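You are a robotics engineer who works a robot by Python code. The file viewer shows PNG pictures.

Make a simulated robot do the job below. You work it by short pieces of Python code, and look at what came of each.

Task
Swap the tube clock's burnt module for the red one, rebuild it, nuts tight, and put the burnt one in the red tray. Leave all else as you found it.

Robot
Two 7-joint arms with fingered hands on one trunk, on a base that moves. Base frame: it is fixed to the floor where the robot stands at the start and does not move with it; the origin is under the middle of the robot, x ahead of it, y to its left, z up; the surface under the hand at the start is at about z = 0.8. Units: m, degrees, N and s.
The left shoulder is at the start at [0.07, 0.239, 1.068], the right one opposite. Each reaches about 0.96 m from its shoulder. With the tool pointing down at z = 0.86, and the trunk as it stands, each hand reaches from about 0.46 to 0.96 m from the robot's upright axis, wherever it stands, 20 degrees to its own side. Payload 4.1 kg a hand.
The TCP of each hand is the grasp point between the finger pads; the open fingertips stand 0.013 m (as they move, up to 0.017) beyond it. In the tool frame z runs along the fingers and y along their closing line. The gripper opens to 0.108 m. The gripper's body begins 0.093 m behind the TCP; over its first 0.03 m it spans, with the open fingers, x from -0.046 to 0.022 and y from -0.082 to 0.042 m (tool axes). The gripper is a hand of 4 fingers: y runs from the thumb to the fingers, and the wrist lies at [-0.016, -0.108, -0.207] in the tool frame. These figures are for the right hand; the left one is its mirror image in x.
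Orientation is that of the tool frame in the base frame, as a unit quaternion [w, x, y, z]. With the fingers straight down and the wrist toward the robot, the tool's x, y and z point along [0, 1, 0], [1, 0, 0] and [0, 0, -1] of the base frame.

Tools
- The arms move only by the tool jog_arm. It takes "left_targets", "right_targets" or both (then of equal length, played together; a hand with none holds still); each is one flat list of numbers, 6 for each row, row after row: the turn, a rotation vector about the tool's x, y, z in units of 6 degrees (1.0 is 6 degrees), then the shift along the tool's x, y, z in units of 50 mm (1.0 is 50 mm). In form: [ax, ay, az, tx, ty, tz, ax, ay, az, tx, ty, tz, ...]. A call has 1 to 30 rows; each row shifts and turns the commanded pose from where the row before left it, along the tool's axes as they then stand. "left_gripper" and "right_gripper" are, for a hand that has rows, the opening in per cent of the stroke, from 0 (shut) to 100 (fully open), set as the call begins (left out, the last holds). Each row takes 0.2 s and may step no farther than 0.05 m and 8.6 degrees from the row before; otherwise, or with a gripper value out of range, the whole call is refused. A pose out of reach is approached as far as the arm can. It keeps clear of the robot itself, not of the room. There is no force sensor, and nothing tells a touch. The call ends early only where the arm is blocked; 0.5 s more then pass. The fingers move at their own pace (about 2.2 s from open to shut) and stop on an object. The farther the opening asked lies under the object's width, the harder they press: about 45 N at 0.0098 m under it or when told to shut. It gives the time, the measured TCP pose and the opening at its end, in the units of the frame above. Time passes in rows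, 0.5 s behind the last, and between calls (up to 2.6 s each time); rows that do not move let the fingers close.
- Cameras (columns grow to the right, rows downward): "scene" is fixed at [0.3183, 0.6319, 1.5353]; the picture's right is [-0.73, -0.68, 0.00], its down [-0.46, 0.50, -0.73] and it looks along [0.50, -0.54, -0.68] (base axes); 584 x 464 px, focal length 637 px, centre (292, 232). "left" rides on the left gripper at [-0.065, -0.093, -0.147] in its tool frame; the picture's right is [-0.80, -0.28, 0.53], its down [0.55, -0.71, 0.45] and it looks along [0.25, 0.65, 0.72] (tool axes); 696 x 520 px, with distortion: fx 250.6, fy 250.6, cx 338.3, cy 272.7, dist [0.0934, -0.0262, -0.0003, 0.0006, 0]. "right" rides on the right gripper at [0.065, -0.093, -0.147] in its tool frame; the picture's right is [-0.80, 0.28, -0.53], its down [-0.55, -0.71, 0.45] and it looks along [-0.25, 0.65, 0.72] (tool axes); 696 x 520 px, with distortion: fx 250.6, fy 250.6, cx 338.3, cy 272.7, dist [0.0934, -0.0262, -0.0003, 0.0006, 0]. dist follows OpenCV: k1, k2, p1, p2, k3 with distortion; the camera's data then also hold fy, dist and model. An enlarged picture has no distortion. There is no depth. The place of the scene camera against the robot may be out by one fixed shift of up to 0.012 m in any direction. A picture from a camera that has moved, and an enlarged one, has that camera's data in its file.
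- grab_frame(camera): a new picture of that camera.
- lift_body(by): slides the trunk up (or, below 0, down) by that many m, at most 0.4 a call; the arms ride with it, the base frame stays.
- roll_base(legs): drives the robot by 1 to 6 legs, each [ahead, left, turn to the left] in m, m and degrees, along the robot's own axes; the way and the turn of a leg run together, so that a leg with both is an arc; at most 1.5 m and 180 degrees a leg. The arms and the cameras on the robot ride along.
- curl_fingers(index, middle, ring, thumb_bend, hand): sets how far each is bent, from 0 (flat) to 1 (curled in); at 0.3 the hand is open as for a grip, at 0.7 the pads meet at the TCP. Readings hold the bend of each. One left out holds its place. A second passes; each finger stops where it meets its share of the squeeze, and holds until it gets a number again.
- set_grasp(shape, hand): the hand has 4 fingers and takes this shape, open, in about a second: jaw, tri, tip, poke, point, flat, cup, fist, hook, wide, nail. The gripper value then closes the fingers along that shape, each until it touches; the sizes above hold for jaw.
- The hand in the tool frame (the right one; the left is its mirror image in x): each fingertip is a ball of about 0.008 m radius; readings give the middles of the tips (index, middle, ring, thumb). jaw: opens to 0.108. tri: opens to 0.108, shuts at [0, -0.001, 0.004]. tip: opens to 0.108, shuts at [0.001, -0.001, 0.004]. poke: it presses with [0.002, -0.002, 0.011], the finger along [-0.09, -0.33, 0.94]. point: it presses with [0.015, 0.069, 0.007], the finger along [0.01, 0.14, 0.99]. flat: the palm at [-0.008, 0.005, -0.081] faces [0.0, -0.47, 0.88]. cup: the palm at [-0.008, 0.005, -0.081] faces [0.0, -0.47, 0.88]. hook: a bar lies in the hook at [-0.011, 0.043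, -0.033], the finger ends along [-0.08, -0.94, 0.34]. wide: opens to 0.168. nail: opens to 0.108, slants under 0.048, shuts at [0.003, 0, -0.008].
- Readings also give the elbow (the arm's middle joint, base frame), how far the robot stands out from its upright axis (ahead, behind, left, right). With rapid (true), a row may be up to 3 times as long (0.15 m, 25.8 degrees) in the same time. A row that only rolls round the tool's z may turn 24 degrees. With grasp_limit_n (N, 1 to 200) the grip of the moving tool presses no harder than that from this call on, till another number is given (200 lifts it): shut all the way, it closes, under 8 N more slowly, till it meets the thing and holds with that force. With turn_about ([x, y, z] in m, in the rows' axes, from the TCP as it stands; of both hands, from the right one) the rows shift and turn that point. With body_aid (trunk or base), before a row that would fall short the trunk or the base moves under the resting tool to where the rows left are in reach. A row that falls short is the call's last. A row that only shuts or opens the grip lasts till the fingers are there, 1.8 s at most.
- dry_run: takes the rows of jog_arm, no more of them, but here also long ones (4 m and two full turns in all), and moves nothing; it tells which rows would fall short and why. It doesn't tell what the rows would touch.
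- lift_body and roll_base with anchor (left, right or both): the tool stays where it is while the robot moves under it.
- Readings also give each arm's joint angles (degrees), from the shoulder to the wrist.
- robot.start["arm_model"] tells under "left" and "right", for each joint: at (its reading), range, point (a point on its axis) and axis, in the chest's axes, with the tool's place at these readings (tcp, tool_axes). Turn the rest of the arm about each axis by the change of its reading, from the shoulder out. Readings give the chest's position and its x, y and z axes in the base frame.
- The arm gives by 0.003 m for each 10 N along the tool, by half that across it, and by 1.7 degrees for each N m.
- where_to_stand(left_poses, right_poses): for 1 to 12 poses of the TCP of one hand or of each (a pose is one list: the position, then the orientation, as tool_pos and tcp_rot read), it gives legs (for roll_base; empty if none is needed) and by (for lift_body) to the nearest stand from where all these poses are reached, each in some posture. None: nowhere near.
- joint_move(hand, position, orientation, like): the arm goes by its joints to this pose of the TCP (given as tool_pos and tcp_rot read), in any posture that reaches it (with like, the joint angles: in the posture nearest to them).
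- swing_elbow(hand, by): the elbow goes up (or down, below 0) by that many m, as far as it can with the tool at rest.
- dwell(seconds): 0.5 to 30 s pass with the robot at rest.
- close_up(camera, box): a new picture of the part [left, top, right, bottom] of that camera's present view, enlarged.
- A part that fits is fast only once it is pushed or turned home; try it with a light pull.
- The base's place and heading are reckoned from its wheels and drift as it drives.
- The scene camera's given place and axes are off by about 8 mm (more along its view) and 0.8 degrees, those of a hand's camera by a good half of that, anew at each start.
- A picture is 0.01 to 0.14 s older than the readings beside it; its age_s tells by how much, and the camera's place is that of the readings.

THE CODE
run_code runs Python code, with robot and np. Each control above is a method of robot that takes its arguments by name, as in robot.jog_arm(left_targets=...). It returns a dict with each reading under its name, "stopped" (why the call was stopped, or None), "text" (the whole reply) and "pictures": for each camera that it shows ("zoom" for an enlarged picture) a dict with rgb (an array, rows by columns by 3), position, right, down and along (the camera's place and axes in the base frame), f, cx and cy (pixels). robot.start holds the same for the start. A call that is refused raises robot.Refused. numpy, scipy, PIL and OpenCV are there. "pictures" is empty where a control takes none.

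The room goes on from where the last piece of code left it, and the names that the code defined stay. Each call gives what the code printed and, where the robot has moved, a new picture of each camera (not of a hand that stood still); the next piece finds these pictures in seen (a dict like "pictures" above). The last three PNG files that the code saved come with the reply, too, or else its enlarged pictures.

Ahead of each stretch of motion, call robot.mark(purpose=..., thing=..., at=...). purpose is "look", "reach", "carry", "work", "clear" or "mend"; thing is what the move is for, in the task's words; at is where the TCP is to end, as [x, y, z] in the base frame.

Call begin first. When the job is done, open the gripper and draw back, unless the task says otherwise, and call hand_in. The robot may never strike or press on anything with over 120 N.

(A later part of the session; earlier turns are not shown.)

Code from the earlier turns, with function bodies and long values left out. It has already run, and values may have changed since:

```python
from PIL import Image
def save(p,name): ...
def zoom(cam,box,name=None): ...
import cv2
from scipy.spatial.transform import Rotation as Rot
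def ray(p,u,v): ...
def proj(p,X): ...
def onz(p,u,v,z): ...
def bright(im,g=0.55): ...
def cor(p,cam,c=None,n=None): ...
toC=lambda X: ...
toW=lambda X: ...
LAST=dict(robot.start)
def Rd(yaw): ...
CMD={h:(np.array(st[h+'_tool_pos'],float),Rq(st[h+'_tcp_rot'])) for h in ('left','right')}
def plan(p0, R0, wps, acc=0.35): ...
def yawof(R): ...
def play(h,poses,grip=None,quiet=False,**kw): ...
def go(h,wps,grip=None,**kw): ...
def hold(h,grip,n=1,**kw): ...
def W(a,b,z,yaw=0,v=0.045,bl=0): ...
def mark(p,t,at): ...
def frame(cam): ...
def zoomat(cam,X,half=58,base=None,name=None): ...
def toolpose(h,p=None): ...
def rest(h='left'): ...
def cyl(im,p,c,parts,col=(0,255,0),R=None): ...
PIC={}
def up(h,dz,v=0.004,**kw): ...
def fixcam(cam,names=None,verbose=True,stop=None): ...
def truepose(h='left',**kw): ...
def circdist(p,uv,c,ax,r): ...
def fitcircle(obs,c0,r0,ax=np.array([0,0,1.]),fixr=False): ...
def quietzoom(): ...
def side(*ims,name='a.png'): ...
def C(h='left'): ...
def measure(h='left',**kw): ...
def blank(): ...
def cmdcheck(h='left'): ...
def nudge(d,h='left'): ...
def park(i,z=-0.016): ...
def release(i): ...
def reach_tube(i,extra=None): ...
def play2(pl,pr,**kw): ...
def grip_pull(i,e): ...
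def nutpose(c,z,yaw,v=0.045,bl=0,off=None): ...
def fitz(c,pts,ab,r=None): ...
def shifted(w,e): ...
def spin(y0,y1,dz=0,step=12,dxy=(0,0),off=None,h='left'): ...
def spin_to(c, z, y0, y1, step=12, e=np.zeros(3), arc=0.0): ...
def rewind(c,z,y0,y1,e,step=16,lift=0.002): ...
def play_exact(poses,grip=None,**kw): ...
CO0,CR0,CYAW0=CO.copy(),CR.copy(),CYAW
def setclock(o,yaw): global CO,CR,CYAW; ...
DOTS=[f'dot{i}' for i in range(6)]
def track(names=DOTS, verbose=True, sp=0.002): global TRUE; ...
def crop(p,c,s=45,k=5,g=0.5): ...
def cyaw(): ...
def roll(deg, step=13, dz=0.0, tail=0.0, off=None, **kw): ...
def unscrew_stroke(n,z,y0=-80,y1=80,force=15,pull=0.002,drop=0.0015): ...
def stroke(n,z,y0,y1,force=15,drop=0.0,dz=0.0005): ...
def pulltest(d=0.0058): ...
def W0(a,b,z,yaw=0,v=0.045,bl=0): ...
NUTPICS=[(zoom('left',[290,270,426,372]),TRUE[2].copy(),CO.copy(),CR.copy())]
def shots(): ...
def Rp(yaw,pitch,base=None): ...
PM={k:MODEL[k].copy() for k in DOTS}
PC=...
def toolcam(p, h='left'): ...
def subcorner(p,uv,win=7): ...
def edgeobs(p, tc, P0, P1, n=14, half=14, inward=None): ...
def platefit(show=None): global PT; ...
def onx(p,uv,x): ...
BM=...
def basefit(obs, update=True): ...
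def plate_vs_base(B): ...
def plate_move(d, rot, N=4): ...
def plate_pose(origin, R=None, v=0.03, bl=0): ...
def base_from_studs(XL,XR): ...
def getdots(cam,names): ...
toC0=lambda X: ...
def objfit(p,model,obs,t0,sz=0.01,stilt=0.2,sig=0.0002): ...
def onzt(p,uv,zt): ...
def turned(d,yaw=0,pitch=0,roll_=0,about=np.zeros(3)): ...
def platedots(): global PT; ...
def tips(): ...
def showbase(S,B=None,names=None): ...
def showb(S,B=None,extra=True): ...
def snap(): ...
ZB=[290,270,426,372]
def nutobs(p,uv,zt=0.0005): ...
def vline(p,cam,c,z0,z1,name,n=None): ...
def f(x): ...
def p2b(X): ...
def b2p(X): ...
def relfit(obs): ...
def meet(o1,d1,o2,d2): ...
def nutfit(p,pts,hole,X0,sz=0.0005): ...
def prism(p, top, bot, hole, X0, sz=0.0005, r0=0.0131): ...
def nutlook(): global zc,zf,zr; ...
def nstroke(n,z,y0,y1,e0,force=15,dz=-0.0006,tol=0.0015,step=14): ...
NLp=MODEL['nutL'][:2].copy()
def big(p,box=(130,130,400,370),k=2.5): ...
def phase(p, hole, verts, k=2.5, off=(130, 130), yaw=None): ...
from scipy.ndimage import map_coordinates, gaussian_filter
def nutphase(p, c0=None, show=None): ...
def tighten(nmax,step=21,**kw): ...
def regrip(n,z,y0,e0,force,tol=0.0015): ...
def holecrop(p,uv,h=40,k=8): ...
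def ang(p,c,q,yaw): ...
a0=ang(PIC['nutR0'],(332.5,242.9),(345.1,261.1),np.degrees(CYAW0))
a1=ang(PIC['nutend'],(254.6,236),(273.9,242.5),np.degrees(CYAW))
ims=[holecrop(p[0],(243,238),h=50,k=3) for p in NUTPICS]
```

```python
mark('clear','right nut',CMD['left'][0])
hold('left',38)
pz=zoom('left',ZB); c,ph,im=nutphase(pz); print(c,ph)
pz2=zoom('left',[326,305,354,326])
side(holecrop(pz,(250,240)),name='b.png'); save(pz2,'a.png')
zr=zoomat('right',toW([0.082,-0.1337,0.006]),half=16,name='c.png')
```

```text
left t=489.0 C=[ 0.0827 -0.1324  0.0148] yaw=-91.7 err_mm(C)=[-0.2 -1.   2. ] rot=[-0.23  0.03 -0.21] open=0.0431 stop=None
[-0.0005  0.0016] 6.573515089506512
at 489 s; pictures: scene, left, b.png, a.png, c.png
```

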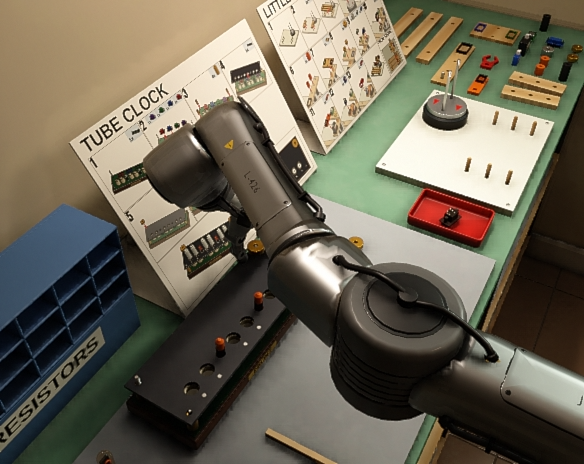

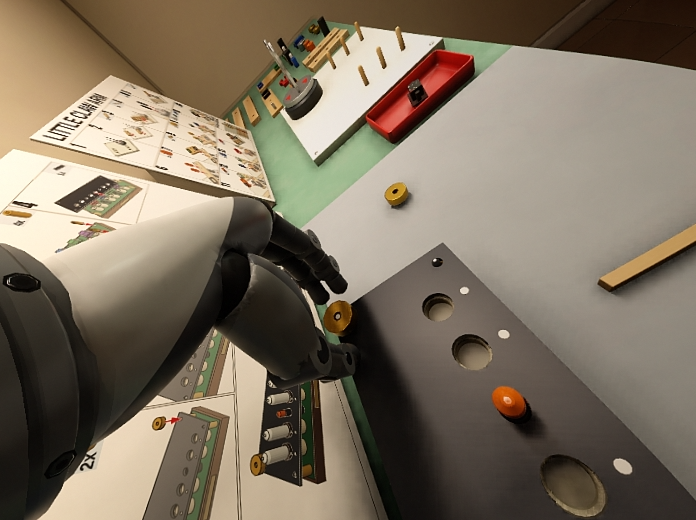

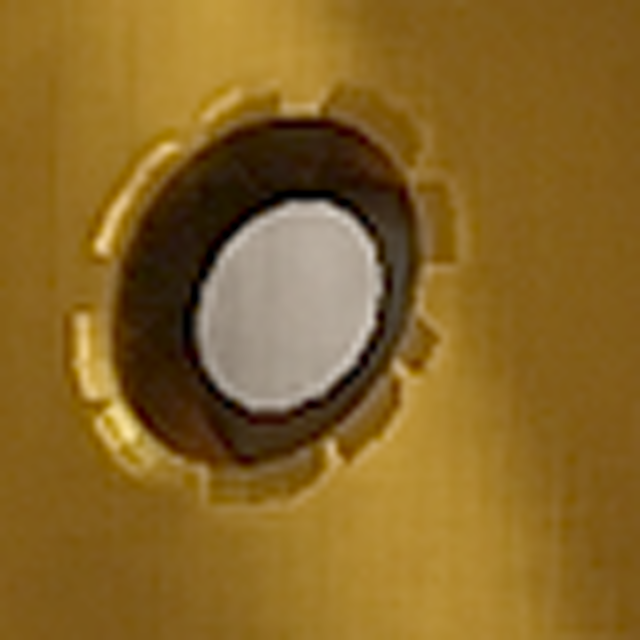

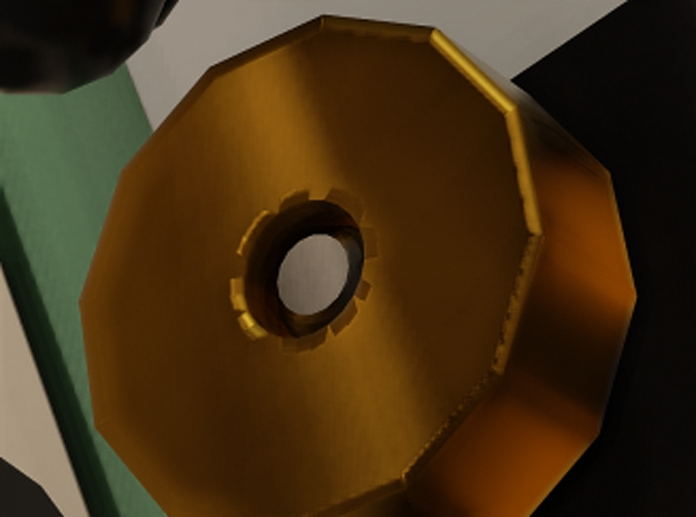

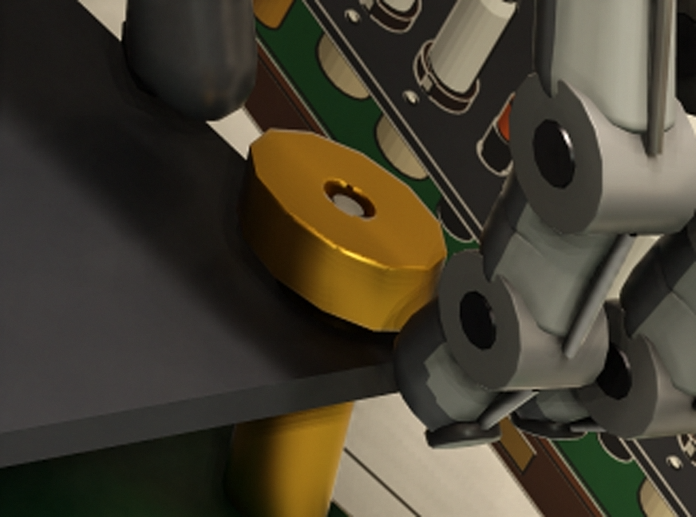

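```python
def depth(p,uv,h=40,k=8,ret=False):
    u,v=int(uv[0]),int(uv[1]); im=cv2.resize(np.asarray(p['rgb'])[v-h:v+h,u-h:u+h],None,fx=k,fy=k,interpolation=cv2.INTER_CUBIC).astype(float)
    im=cv2.GaussianBlur(im,(0,0),3); bl=im[...,2]; s=im.sum(2)
    thr=0.5*(np.percentile(bl,98)+np.median(bl)); n,l,st,cc=cv2.connectedComponentsWithStats((bl>thr).astype(np.uint8))
    sat=[(im[...,2][l==i].mean()/im[...,0][l==i].mean())*(st[i,4]>5000) for i in range(1,n)]; i=1+int(np.argmax(sat)); dc=cc[i]
    # rim of the hole: strongest dark-to-bright step along rays
    pts=[]
    for a in np.radians(np.arange(0,360,6)):
        r=np.arange(105,230,1.0); c0=dc-[20,14]; g=map_coordinates(np.log(im[...,0]+10),[c0[1]+r*np.sin(a),c0[0]+r*np.cos(a)],order=1,mode='nearest'); d=np.gradient(g); d[map_coordinates(im[...,2]/(im[...,0]+1),[c0[1]+(r+8)*np.sin(a),c0[0]+(r+8)*np.cos(a)],order=1,mode='nearest')>0.6]=0
        j=np.argmax(d); pts.append(c0+r[j]*np.array([np.cos(a),np.sin(a)]))
    pts=np.array(pts,np.float32)
    for it in range(4):
        (ex,ey),(A,B_),an=cv2.fitEllipse(pts); Rm=Rot.from_euler('z',an,degrees=True).as_matrix()[:2,:2]; q=(pts-[ex,ey])@Rm/[A/2,B_/2]; er=np.abs(np.linalg.norm(q,axis=1)-1); pts=pts[er<=np.percentile(er,85)]
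    hc=np.array([ex,ey]); huv=np.array([u-h,v-h])+hc/k; cc_=toolcam(p); X=onzt(p,huv,0.001); per=proj(cc_,X+[0,0,0.001])-huv
    off=(dc-hc)/k; dep=off@per/(per@per)
    vis=bright(cv2.resize(np.asarray(p['rgb'])[v-h:v+h,u-h:u+h],None,fx=k,fy=k,interpolation=cv2.INTER_CUBIC)).copy(); cv2.ellipse(vis,((ex,ey),(A,B_),an),(0,255,255),1); cv2.circle(vis,(int(dc[0]),int(dc[1])),2,(255,0,0),-1)
    print('offset px',off.round(2),'depth mm',round(dep,2)); return vis
side(depth(NUTPICS[0][0],(240,234)),depth(pz,(243,236)))
v=depth(NUTPICS[1][0],(246,240)); v=depth(NUTPICS[2][0],(248,242))
```

```text
offset px [3.91 2.2 ] depth mm 1.05
offset px [3.15 1.7 ] depth mm 0.84
offset px [5.79 2.92] depth mm 1.52
offset px [6.29 3.1 ] depth mm 1.65
at 489 s; pictures: a.png
```

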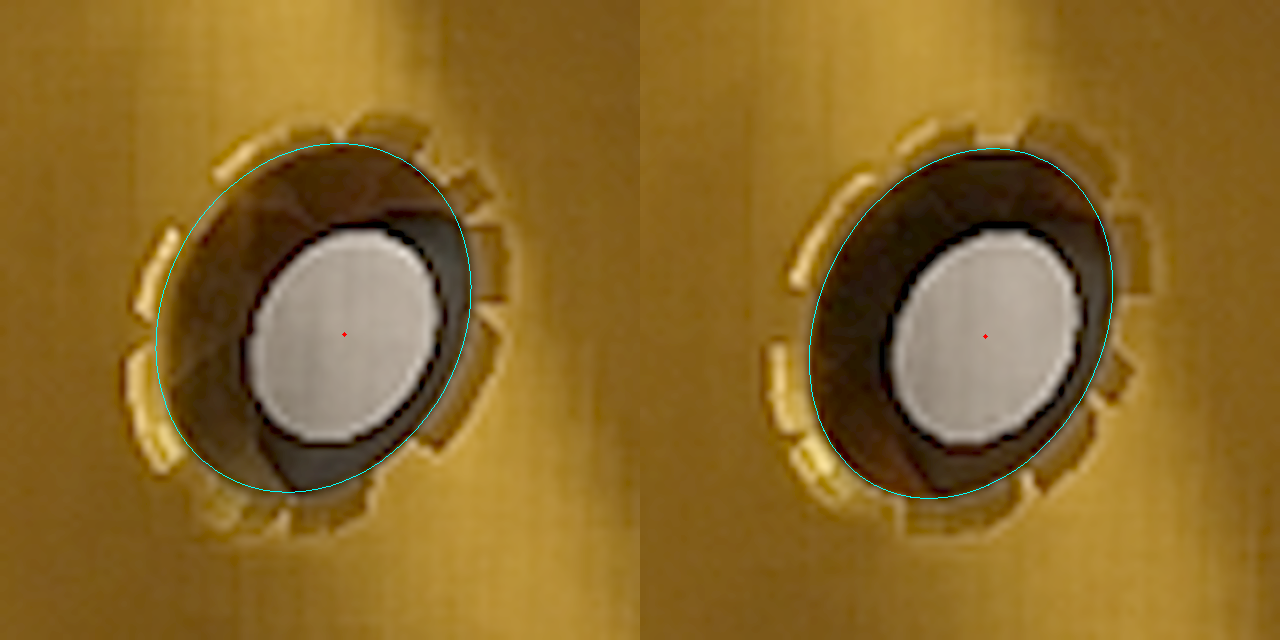

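```python
p,R=CMD['left']
hov=W0(-0.0195,-0.2715,-0.012,0,0.02)
mid=W0(0.0,-0.245,0.036,-18,0.04,0.05)
poses=plan(p,R,[(p+[0,0,0.026],Rd(np.degrees(CYAW)-86),0.014,0.012),mid,hov])
for q,RR in poses: print(toC(q).round(3),round(yawof(RR)-np.degrees(CYAW)),end='; ')
mark('reach','left nut',hov[0])
play('left',poses,grip=42)
rest()
zn=zoom('left',ZB,'a.png')
```

```text
[ 0.083 -0.131  0.022] -90; [ 0.083 -0.132  0.033] -87; [ 0.079 -0.137  0.039] -82; [ 0.071 -0.148  0.038] -76; [ 0.063 -0.158  0.038] -69; [ 0.055 -0.169  0.038] -63; [ 0.047 -0.179  0.038] -56; [ 0.039 -0.19   0.037] -50; [ 0.031 -0.2    0.037] -43; [ 0.023 -0.211  0.037] -37; [ 0.015 -0.222  0.037] -30; [ 0.008 -0.232  0.036] -24; [-0.    -0.242  0.031] -17; [-0.007 -0.252  0.021] -11; [-0.011 -0.258  0.011] -7; [-0.015 -0.263  0.002] -4; [-0.018 -0.268 -0.007] 0; [-0.02  -0.271 -0.012] 2; left t=493.5 C=[-0.023  -0.2721 -0.0124] yaw=1.2 err_mm(C)=[-2.8 -1.  -0.4] rot=[ 0.16 -0.02 -0.45] open=0.0463 stop=None
rest C=[-0.0226 -0.2731 -0.0116] err_mm=[-2.5  -1.9   0.37] rot=[ 0.22 -0.01 -0.55]
at 494 s; pictures: scene, left, a.png
```

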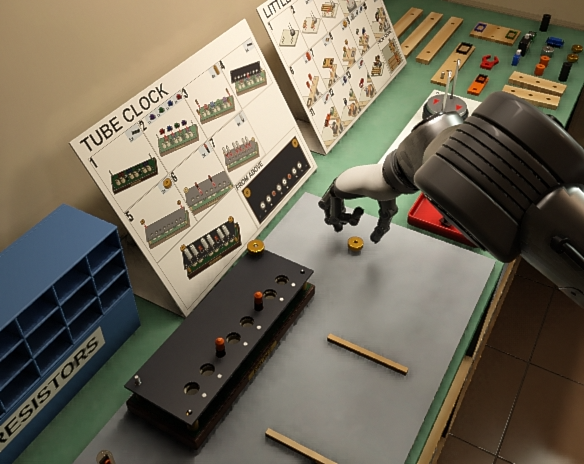

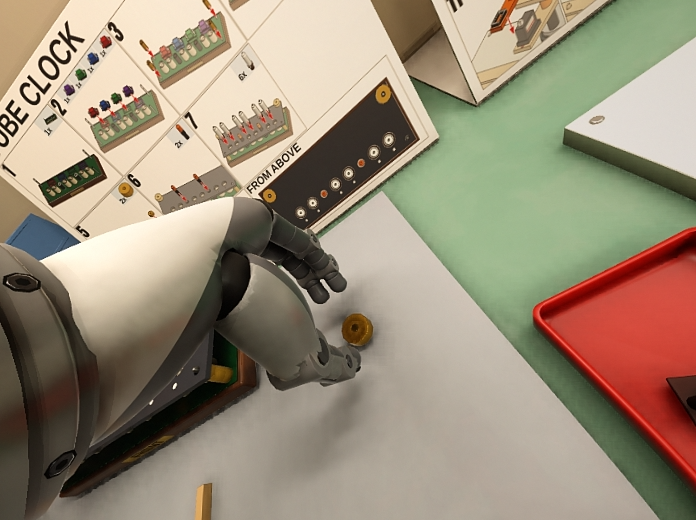

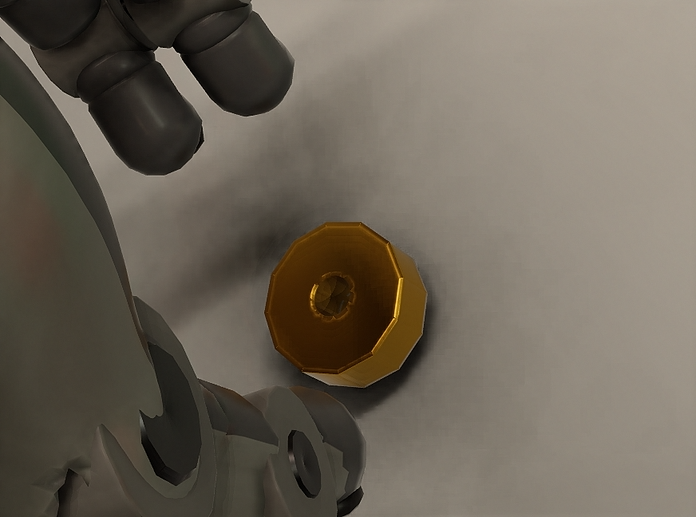

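```python
X=onzt(zn,(332,296),0.0312); print(X*1e3)
p,R=CMD['left']; d=X-np.array([0.0,0.001,0.0003]); tgt=p+R@(d+[0,0,0.0015])
mark('reach','left nut',tgt)
go('left',[(p+R@np.array([d[0],d[1],0.012]),R,0.012,0.006),(tgt,R,0.01)])
rest(); za=zoom('left',ZB,'a.png')
```

```text
[ 1.3229  2.4678 31.2   ]
left t=494.6 C=[-0.0198 -0.2707 -0.0437] yaw=1.2 err_mm(C)=[-1.1 -0.9  0.7] rot=[ 0.16 -0.02 -0.45] open=0.0466 stop=None
rest C=[-0.0184 -0.2725 -0.0435] err_mm=[ 0.32 -2.7   0.86] rot=[ 0.18 -0.03 -0.51]
at 495 s; pictures: scene, left, a.png
```

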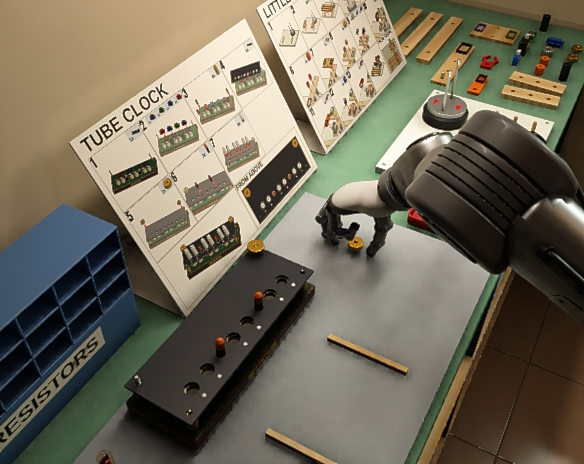

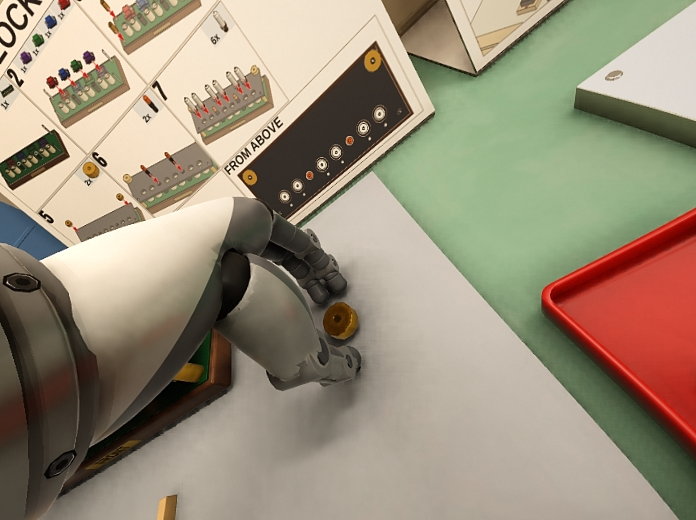

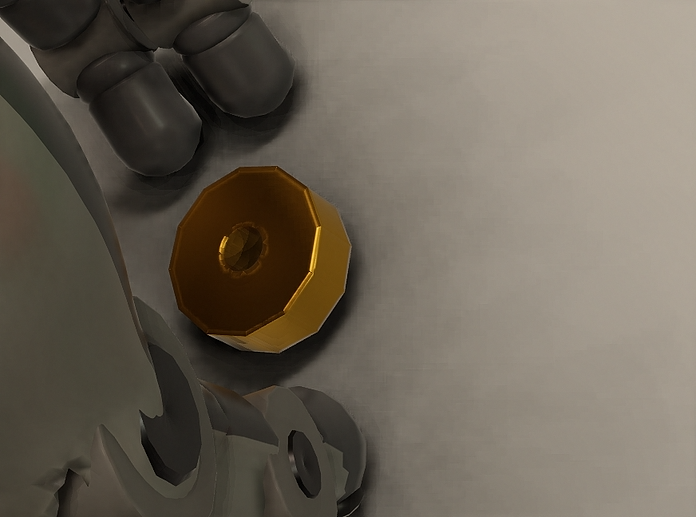

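```python
mark('reach','left nut',CMD['left'][0])
hold('left',0,grasp_limit_n=13)
zb=zoom('left',ZB)
p,R=CMD['left']
hov=shifted(nutpose(NLp,0.032,80,v=0.015,off=np.array([-0.001,-0.002,0])),[0.0005,-0.0015,0.002])
mid=nutpose((0.0,-0.23),0.064,14,v=0.04,bl=0.07)
top=nutpose((NLp[0]-0.003,NLp[1]-0.012),0.064,74,v=0.048,bl=0.035)
poses=plan(p,R,[(p+[0,0,0.025],R,0.014,0.012),mid,top,hov])
for q,RR in poses: print(toC(q).round(3),round(yawof(RR)-np.degrees(CYAW)),end='; ')
mark('carry','left nut',hov[0])
play('left',poses)
e=track(names=DOTS+['nutR'])
zc=zoom('left',[295,280,411,367],'a.png')
zs=zoomat('scene',toW([NLp[0],NLp[1],0.02]),half=24); print(vline(zs,'scene',NLp,0.0126,0.0326,'c.png'))
zr=zoomat('right',toW([NLp[0],NLp[1],0.018]),half=14); print(vline(zr,'right',NLp,0.0126,0.0326,'b.png'))
```

```text
left t=495.3 C=[-0.0182 -0.2695 -0.0442] yaw=1.2 err_mm(C)=[0.5 0.3 0.2] rot=[ 0.07 -0.09 -0.45] open=0.0384 stop=None
[-0.019 -0.27  -0.032] 2; [-0.017 -0.266 -0.012] 3; [-0.01  -0.251  0.021] 8; [ 0.    -0.222  0.052] 15; [ 0.011 -0.178  0.063] 23; [ 0.022 -0.132  0.064] 31; [ 0.032 -0.086  0.064] 39; [ 0.043 -0.04   0.064] 46; [0.053 0.006 0.064] 54; [0.064 0.052 0.064] 62; [0.074 0.097 0.064] 70; [0.079 0.124 0.054] 75; [0.08  0.133 0.04 ] 78; [0.081 0.138 0.03 ] 80; left t=498.8 C=[0.0806 0.1385 0.0297] yaw=79.4 err_mm(C)=[-0.4  0.7 -0.3] rot=[-0.09  0.13 -0.57] open=0.0001 stop=None
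track L2 S4 res=0.2 clock shift=[ 8.5 -1. ] yaw=-1.67 | true C=[0.0824 0.1383 0.0304] yaw=79.35 err=[1.2 0.5 0.4] cam n=[ 0.2 -0.2 -0. ]
[array([303.6, 275. ]), array([273.8, 167.9])]
[array([ 348.1, -427.8]), array([ 338.5, -612.6])]
at 499 s; pictures: scene, left, a.png, c.png, b.png
```

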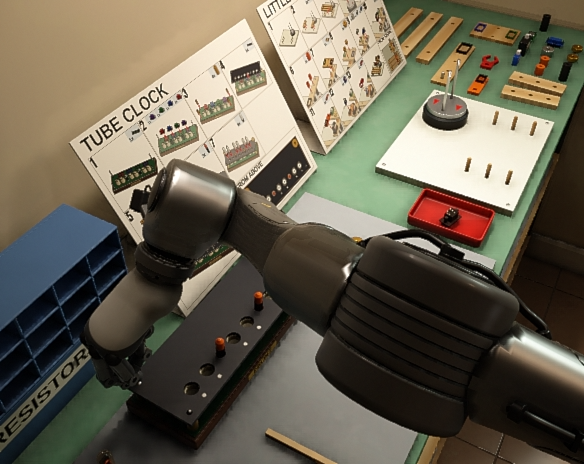

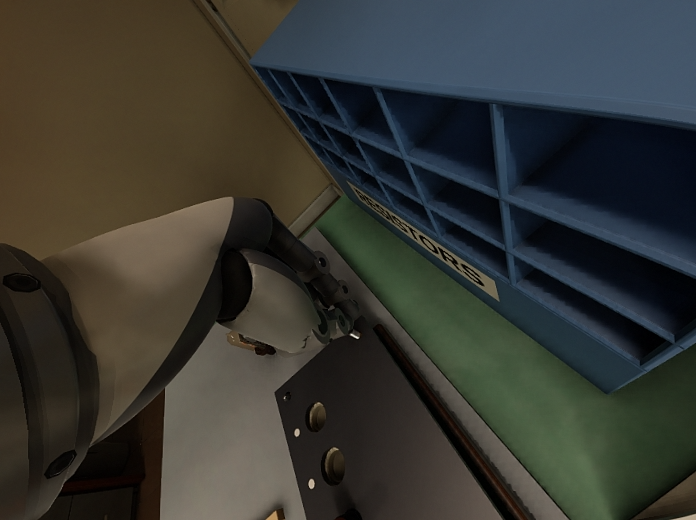

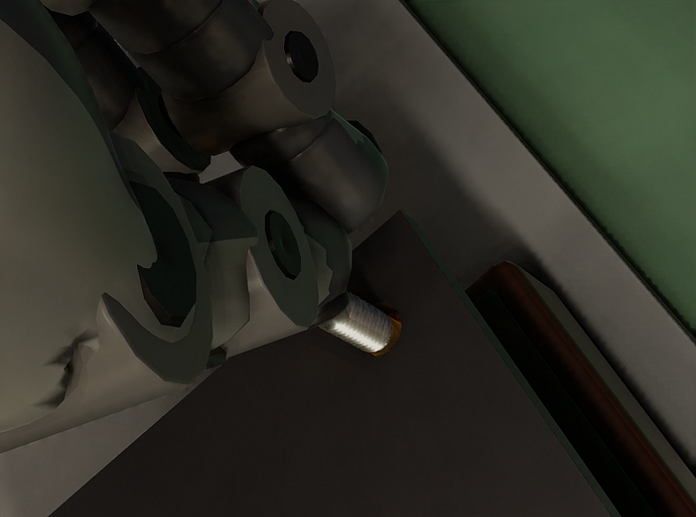

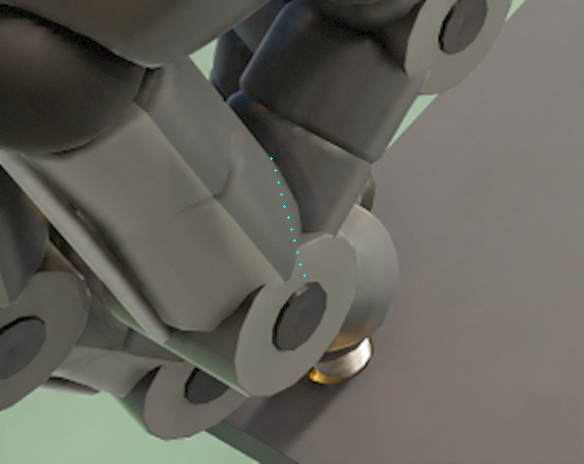

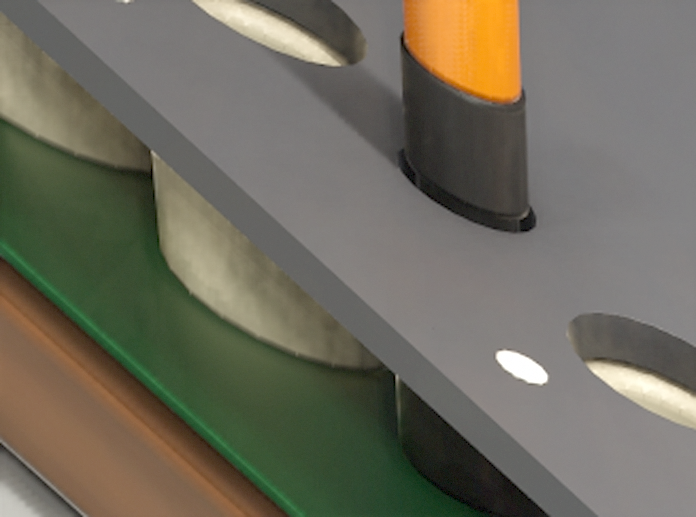

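```python
save(zb,'a.png')
fr=frame('right'); save(fr,'b.png')
zr=zoomat('right',W0(-0.019,-0.273,-0.048)[0],half=40,name='c.png')
```

```text
at 499 s; pictures: a.png, b.png, c.png
```

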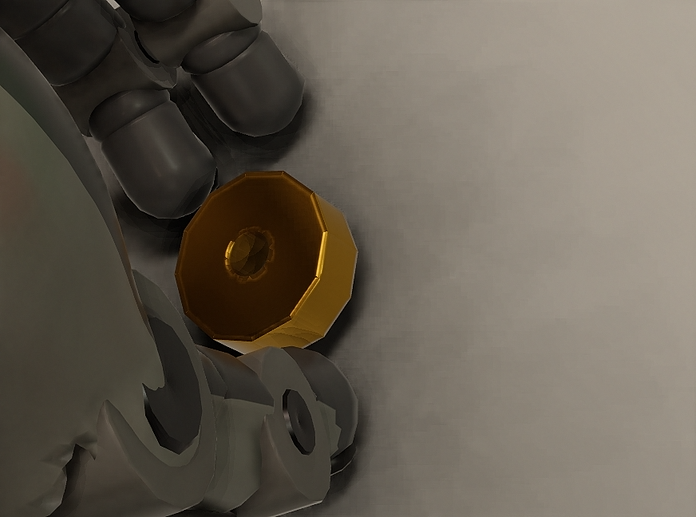

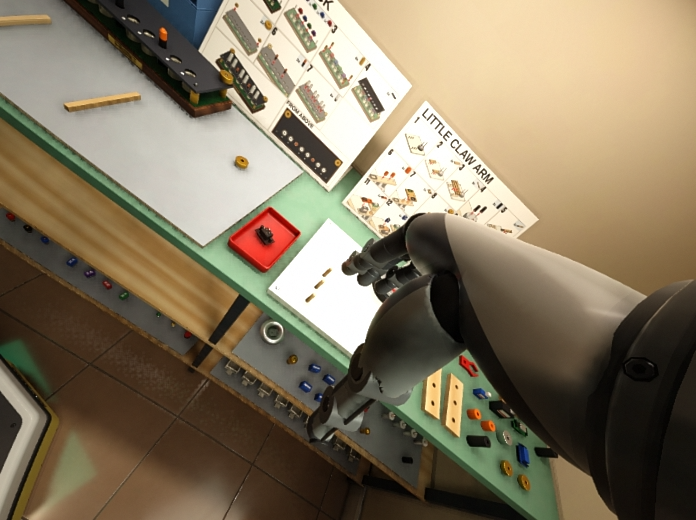

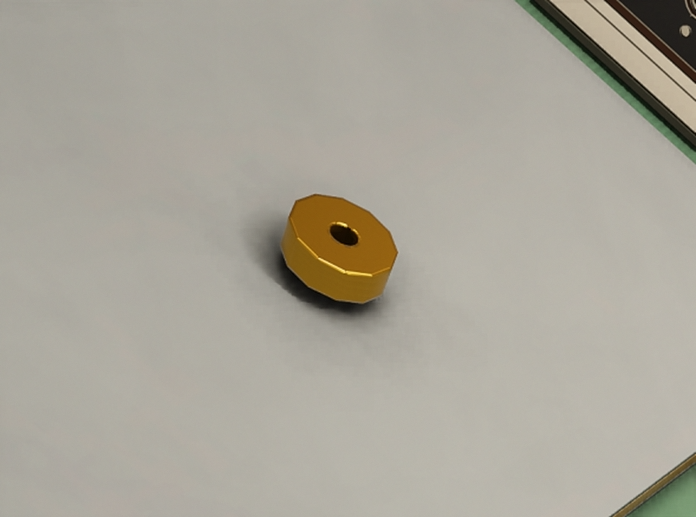

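```python
p,R=CMD['left']
hov=W0(-0.0185,-0.2705,-0.02,0,0.02)
top=nutpose((NLp[0]-0.003,NLp[1]-0.012),0.06,74,v=0.03,bl=0.03)
mid=nutpose((0.0,-0.23),0.06,14,v=0.048,bl=0.07)
poses=plan(p,R,[top,mid,hov])
mark('mend','left nut',hov[0])
play('left',poses,grip=40)
rest(); zn=zoom('left',ZB,'a.png')
```

```text
left t=502.1 C=[-0.0217 -0.2715 -0.0204] yaw=1.4 err_mm(C)=[-2.5 -1.3 -0.4] rot=[ 0.23 -0.1  -0.29] open=0.0426 stop=None
rest C=[-0.021  -0.2714 -0.0179] err_mm=[-1.87 -1.3   2.09] rot=[ 0.25 -0.24 -0.38]
at 502 s; pictures: scene, left, a.png
```

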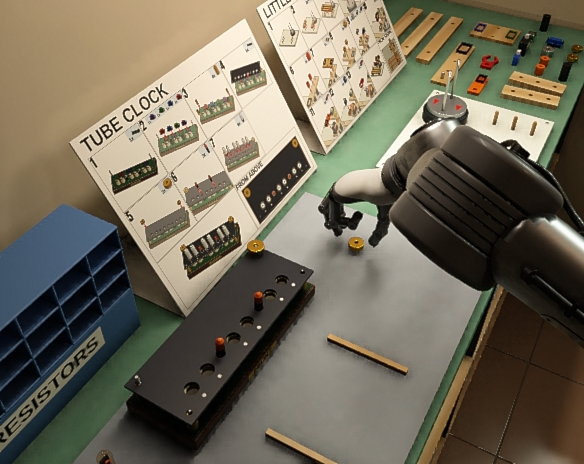

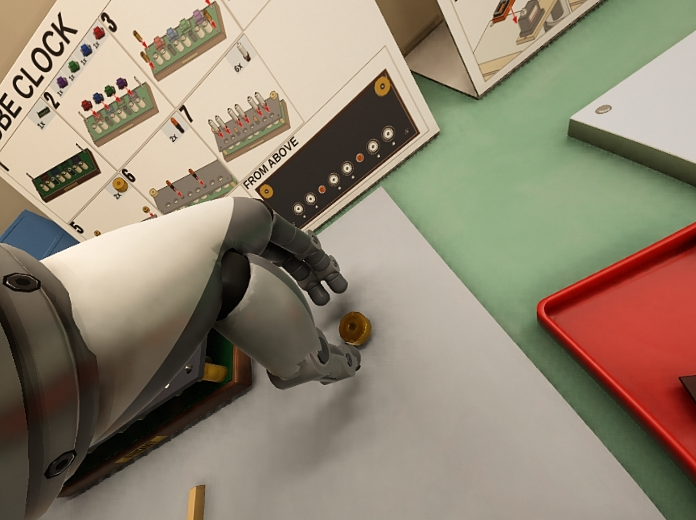

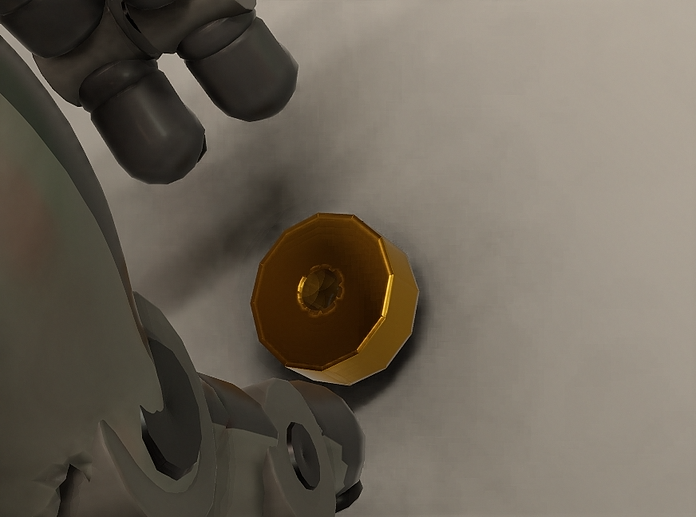

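```python
X=onzt(zn,(321,290),0.0245); print(X*1e3)
p,R=CMD['left']; d=X-np.array([0.0,0.0012,0.0]); tgt=p+R@np.array([d[0],d[1],0]); tgt[2]=CO[2]-0.0430
mark('reach','left nut',tgt)
go('left',[(p+R@np.array([d[0],d[1],0.010]),R,0.012,0.006),(tgt,R,0.01)])
rest(); za=zoom('left',ZB)
hold('left',0,grasp_limit_n=15)
zb=zoom('left',ZB); side(za,zb)
```

```text
[ 0.222   0.6628 24.5   ]
left t=503.2 C=[-0.0216 -0.2702 -0.0435] yaw=1.4 err_mm(C)=[-1.9 -0.2 -0.5] rot=[ 0.23 -0.1  -0.29] open=0.0426 stop=None
rest C=[-0.0201 -0.2715 -0.0417] err_mm=[-0.41 -1.57  1.3 ] rot=[ 0.3  -0.21 -0.52]
left t=504.7 C=[-0.0212 -0.2704 -0.0434] yaw=1.4 err_mm(C)=[-1.5 -0.5 -0.4] rot=[ 0.23 -0.1  -0.29] open=0.0139 stop=None
at 505 s; pictures: scene, left, a.png
```

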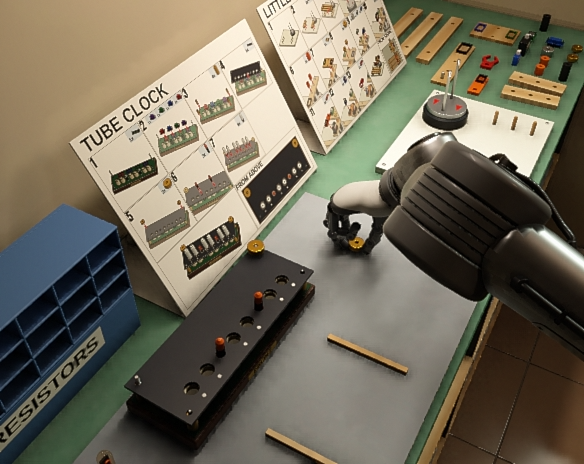

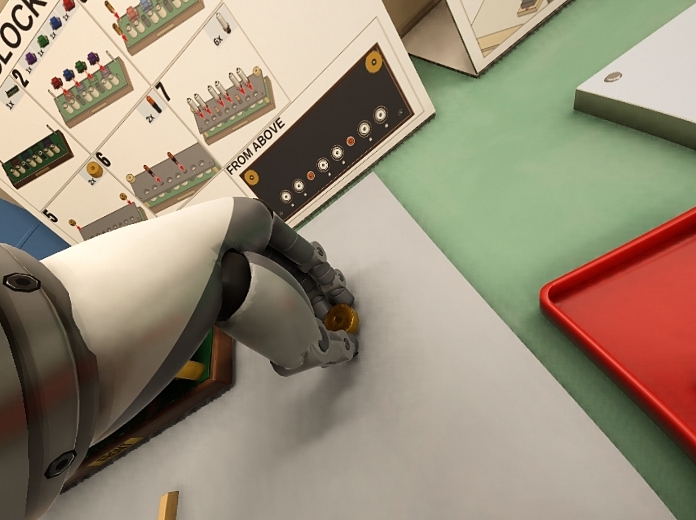

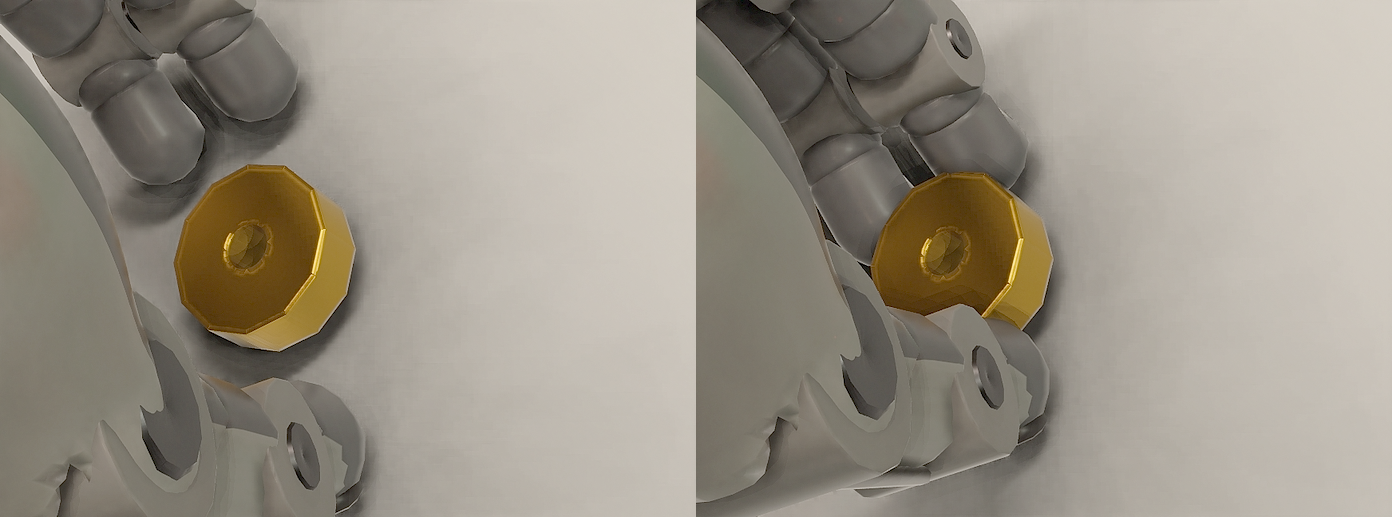

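```python
zb2=zoom('left',ZB,'a.png'); r=robot.grab_frame(camera='left'); print([l for l in r['text'].split('\n') if l.startswith('left_finger') or l.startswith('left_open')])
```

```text
[]
at 505 s; pictures: a.png
```

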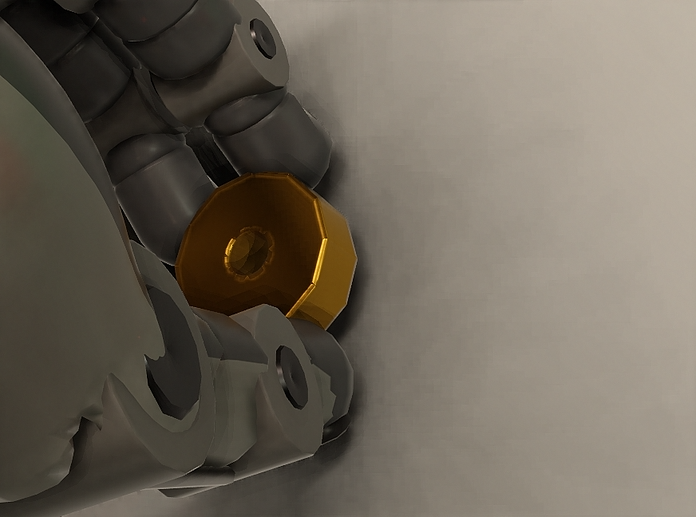

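```python
nt2,nax2=prism(za,{0:(248,164),1:(286,167),2:(314,191),3:(326,230),4:(315,277),5:(288,315),6:(249,334),7:(210,331),8:(183,304),9:(174,263),10:(185,218),11:(212,183)},{2:(344,212),3:(355,251),4:(345,297),5:(318,333),6:(280,351)},(248,248),np.array([0,0.0,0.0005]),sz=0.0002)
print(LAST['left_fingertips'],LAST['left_opening'])
zr=zoomat('right',W0(-0.019,-0.273,-0.048)[0],half=24,name='c.png')
zs=zoomat('scene',W0(-0.019,-0.273,-0.048)[0],half=24,name='b.png')
```

```text
nut top [-0.6 -0.8  0.5] axis(tool) [0.4 1.3] r,h [12.8  9. ] cost 13.0 [1.3 0.3 0.6 1.  1.4 1.1 1.8 1.7 1.4 0.6 1.6 1.5 0.9 0.9 2.2 0.6 0.4 0.8]
[[-0.0102, 0.0139, 0.0055], [0.0092, 0.0127, 0.0042], [0.0269, -0.0082, -0.0611], [0.0006, -0.0196, 0.0043]] 0.0139
at 505 s; pictures: c.png, b.png
```

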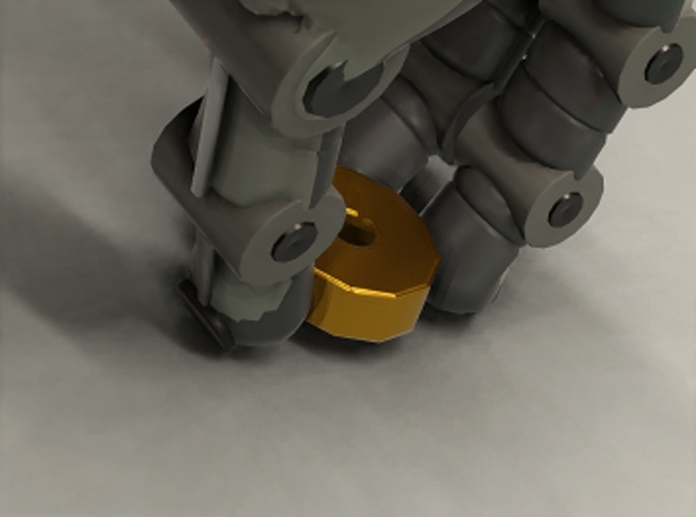

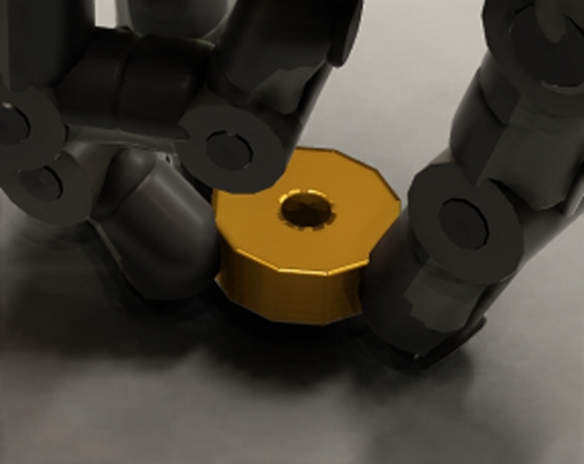

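```python
p,R=CMD['left']
hov=shifted(nutpose(NLp,0.0305,80,v=0.015,off=np.array([-0.001,-0.002,0])),[0.001,0.0005,0.0005])
mid=nutpose((0.0,-0.23),0.064,14,v=0.04,bl=0.07)
top=nutpose((NLp[0]-0.003,NLp[1]-0.012),0.064,74,v=0.048,bl=0.035)
poses=plan(p,R,[(p+[0,0,0.025],R,0.010,0.012),mid,top,hov])
mark('carry','left nut',hov[0])
play('left',poses)
e=track(names=DOTS+['nutR'])
zc=zoom('left',[295,280,411,367]); Image.fromarray(bright(zc['rgb'])).save('a.png')
zs=zoomat('scene',toW([NLp[0],NLp[1],0.02]),half=24); print(vline(zs,'scene',NLp,0.0126,0.0326,'c.png'))
```

```text
left t=508.2 C=[0.0818 0.1346 0.0339] yaw=79.6 err_mm(C)=[ 1.3 -1.2  3.9] rot=[ 0.09 -0.13 -0.36] open=0.0126 stop=None
track L2 S4 res=0.3 clock shift=[ 8.5 -1.1] yaw=-1.64 | true C=[0.0829 0.1348 0.0334] yaw=79.48 err=[ 2.3 -1.   3.4] cam n=[ 1.3 -0.3 -0.6]
[array([304.1, 274.3]), array([274.3, 167.2])]
at 508 s; pictures: scene, left, a.png, c.png
```

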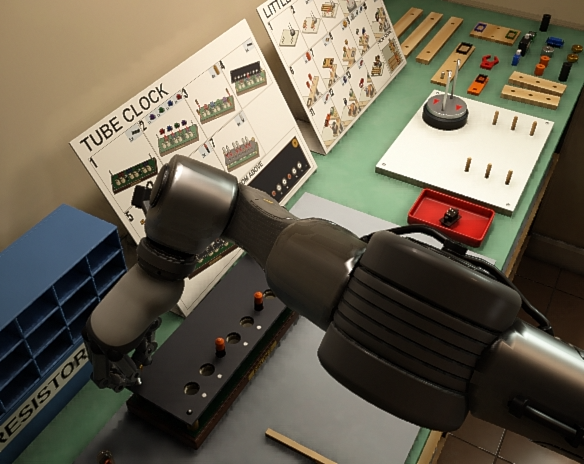

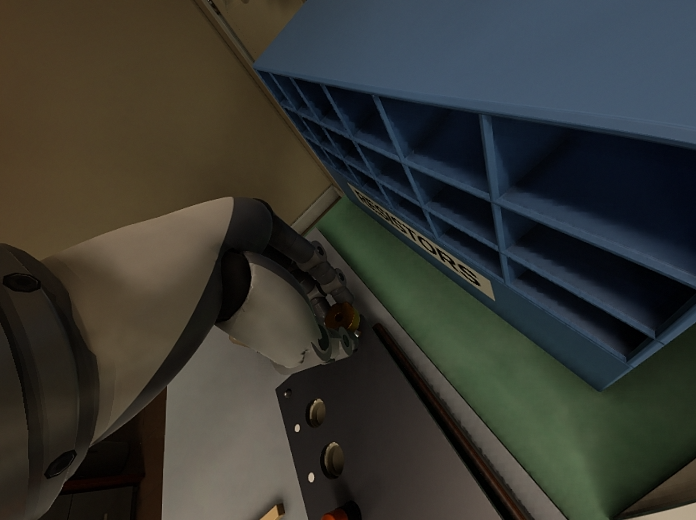

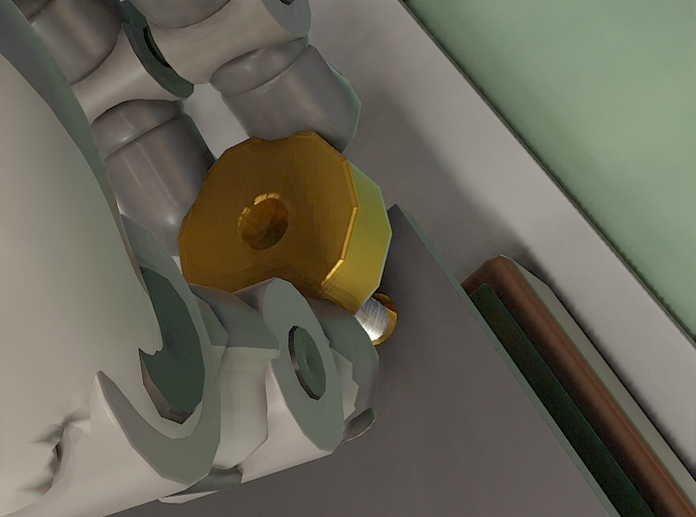

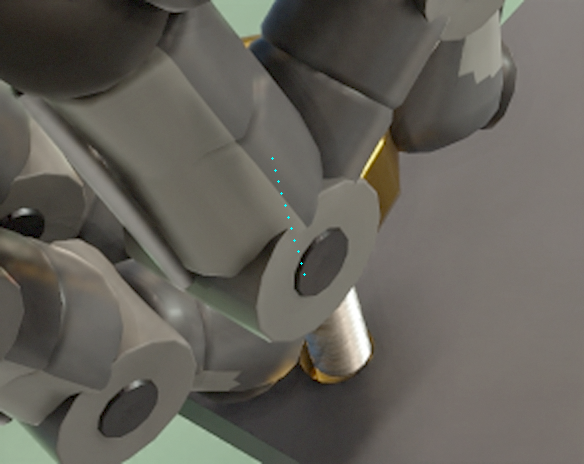

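```python
zd=zoom('left',[315,297,367,347]); Image.fromarray(bright(zd['rgb'])).save('a.png')
zf=zoom('left',[250,370,366,457]); Image.fromarray(bright(zf['rgb'])).save('b.png')
tp,tR=TRUE[:2]
for nm,p,X in (('pinL',zf,b2p(BM['pinL'])),('dot0',zf,PM['dot0']),('FL',zf,PC['FL']),('BL',zc,PC['BL']),('foot',zc,[NLp[0],NLp[1],0]),('foot',zd,[NLp[0],NLp[1],0]),('foot-5',zd,[NLp[0],NLp[1],-0.005])):
    print(nm,proj(toolcam(p),tR.T@(toW(X)-tp)).round(0),end=' ')
print(); print(LAST['left_fingertips'])
```

```text
pinL [220. 140.] dot0 [284. 347.] FL [149. 125.] BL [395. 205.] foot [378. 309.] foot [523. 359.] foot-5 [552. 377.] 
[[-0.0102, 0.0139, 0.0055], [0.0099, 0.0126, 0.0042], [0.0269, -0.0042, -0.0704], [0.0016, -0.0186, 0.0029]]
at 508 s; pictures: a.png, b.png
```

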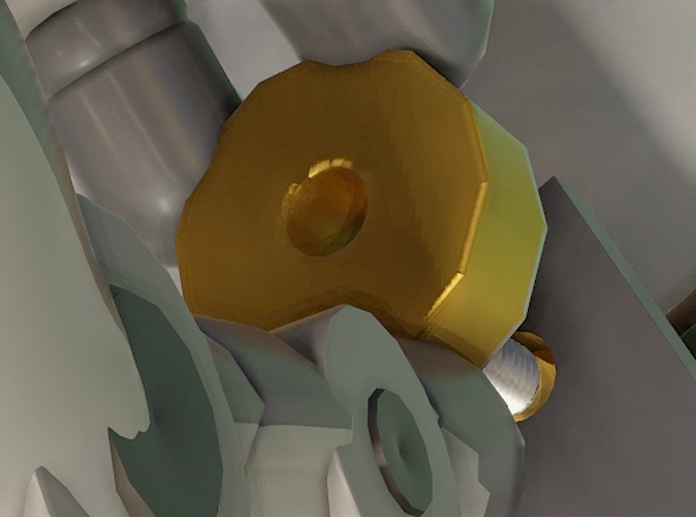

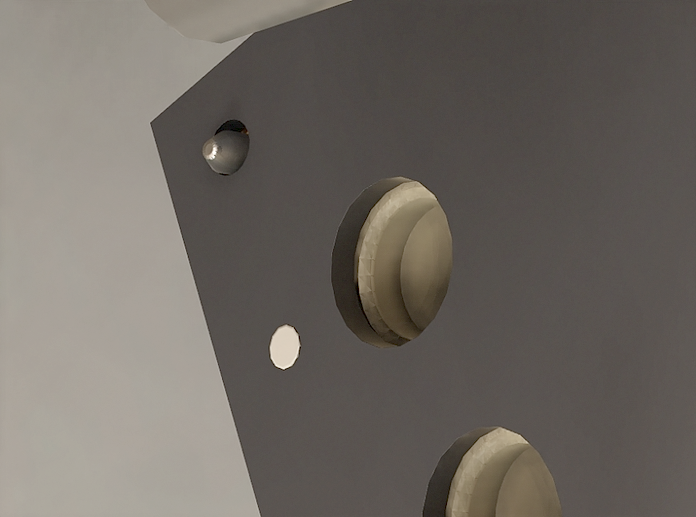

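```python
def inplate(p,uv,z):
    tp,tR=TRUE[:2]; o,d=ray(toolcam(p),*uv); o=tp+tR@o; d=tR@d; o=(o-CO)@CR; d=d@CR; return o+d*(z-o[2])/d[2]
for z in (0.0023,0.003): print('pinL tip',z,inplate(zf,(211,152),z)*1e3)
print('pin hole',inplate(zf,(229,147),0)*1e3,inplate(zf,(229,120),0)*1e3,inplate(zf,(250,143),0)*1e3,inplate(zf,(226,175),0)*1e3)
print('stud hole rim',[(inplate(zd,uv,0)*1e3).round(1) for uv in ((520,331),(545,340),(556,368),(548,400),(520,421))])
# stud silhouette lines -> planes
for nm,pts in (('low',[(485,372),(512,411)]),('up',[(512,338),(534,352)])):
    print(nm,[(inplate(zd,uv,z)*1e3).round(1) for uv in pts for z in (0,0.005)])
nt,nax=prism(zd,{0:(411,50),1:(467,96),2:(490,182),3:(465,272),4:(425,328),8:(176,240),10:(258,88)},{1:(527,147),2:(547,228),3:(526,315),4:(482,368)},(326,211),np.array([-0.001,-0.001,0.0]),sz=0.003,r0=0.01285)
nt,nax=prism(zd,{0:(411,50),1:(467,96),2:(490,182),3:(465,272),8:(176,240)},{1:(527,147),2:(547,228),3:(526,315)},(326,211),np.array([-0.001,-0.001,0.0]),sz=0.0003,r0=0.01285)
s1=zoomat('scene',toW([0.0006,0.1337,0.0]),half=12); s2=zoomat('scene',toW([NLp[0],NLp[1],0.0]),half=12); side(s1,s2,name='a.png')
s3=zoomat('right',toW([0.0006,-0.1337,0.0]),half=12); side(s3,name='b.png')
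```

```text
pinL tip 0.0023 [ -0.303  133.5159   2.3   ]
pinL tip 0.003 [  0.2002 133.0988   3.    ]
pin hole [  1.1658 133.5986   0.    ] [  2.5339 136.9542   0.    ] [  4.6698 131.8912   0.    ] [ -0.6988 130.495    0.    ]
stud hole rim [array([ 83.2, 136.3,   0. ]), array([ 84.5, 134.2,   0. ]), array([ 84. , 131.6,  -0. ]), array([ 82.1, 129.9,   0. ]), array([ 79.2, 130.1,   0. ])]
low [array([ 78.9, 135.6,   0. ]), array([ 80.3, 132.6,   5. ]), array([ 79.1, 131.3,   0. ]), array([ 80.5, 128.4,   5. ])]
up [array([ 82.3, 136.3,   0. ]), array([ 83.6, 133.3,   5. ]), array([ 83.2, 134. ,   0. ]), array([ 84.5, 131.1,   5. ])]
nut top [-3.9 -3.7 -4.5] axis(tool) [3.5 0.1] r,h [12.1  9.3] cost 58.4 [1.7 1.1 2.3 2.9 9.2 1.6 0.8 1.6 1.5 1.7 9.  2.2]
nut top [-1.7 -0.8 -0. ] axis(tool) [ 1.7 -1.8] r,h [12.9  9. ] cost 2.6 [0.3 1.1 1.3 0.3 0.3 0.3 1.  0.8 0.6]
at 508 s; pictures: a.png, b.png
```

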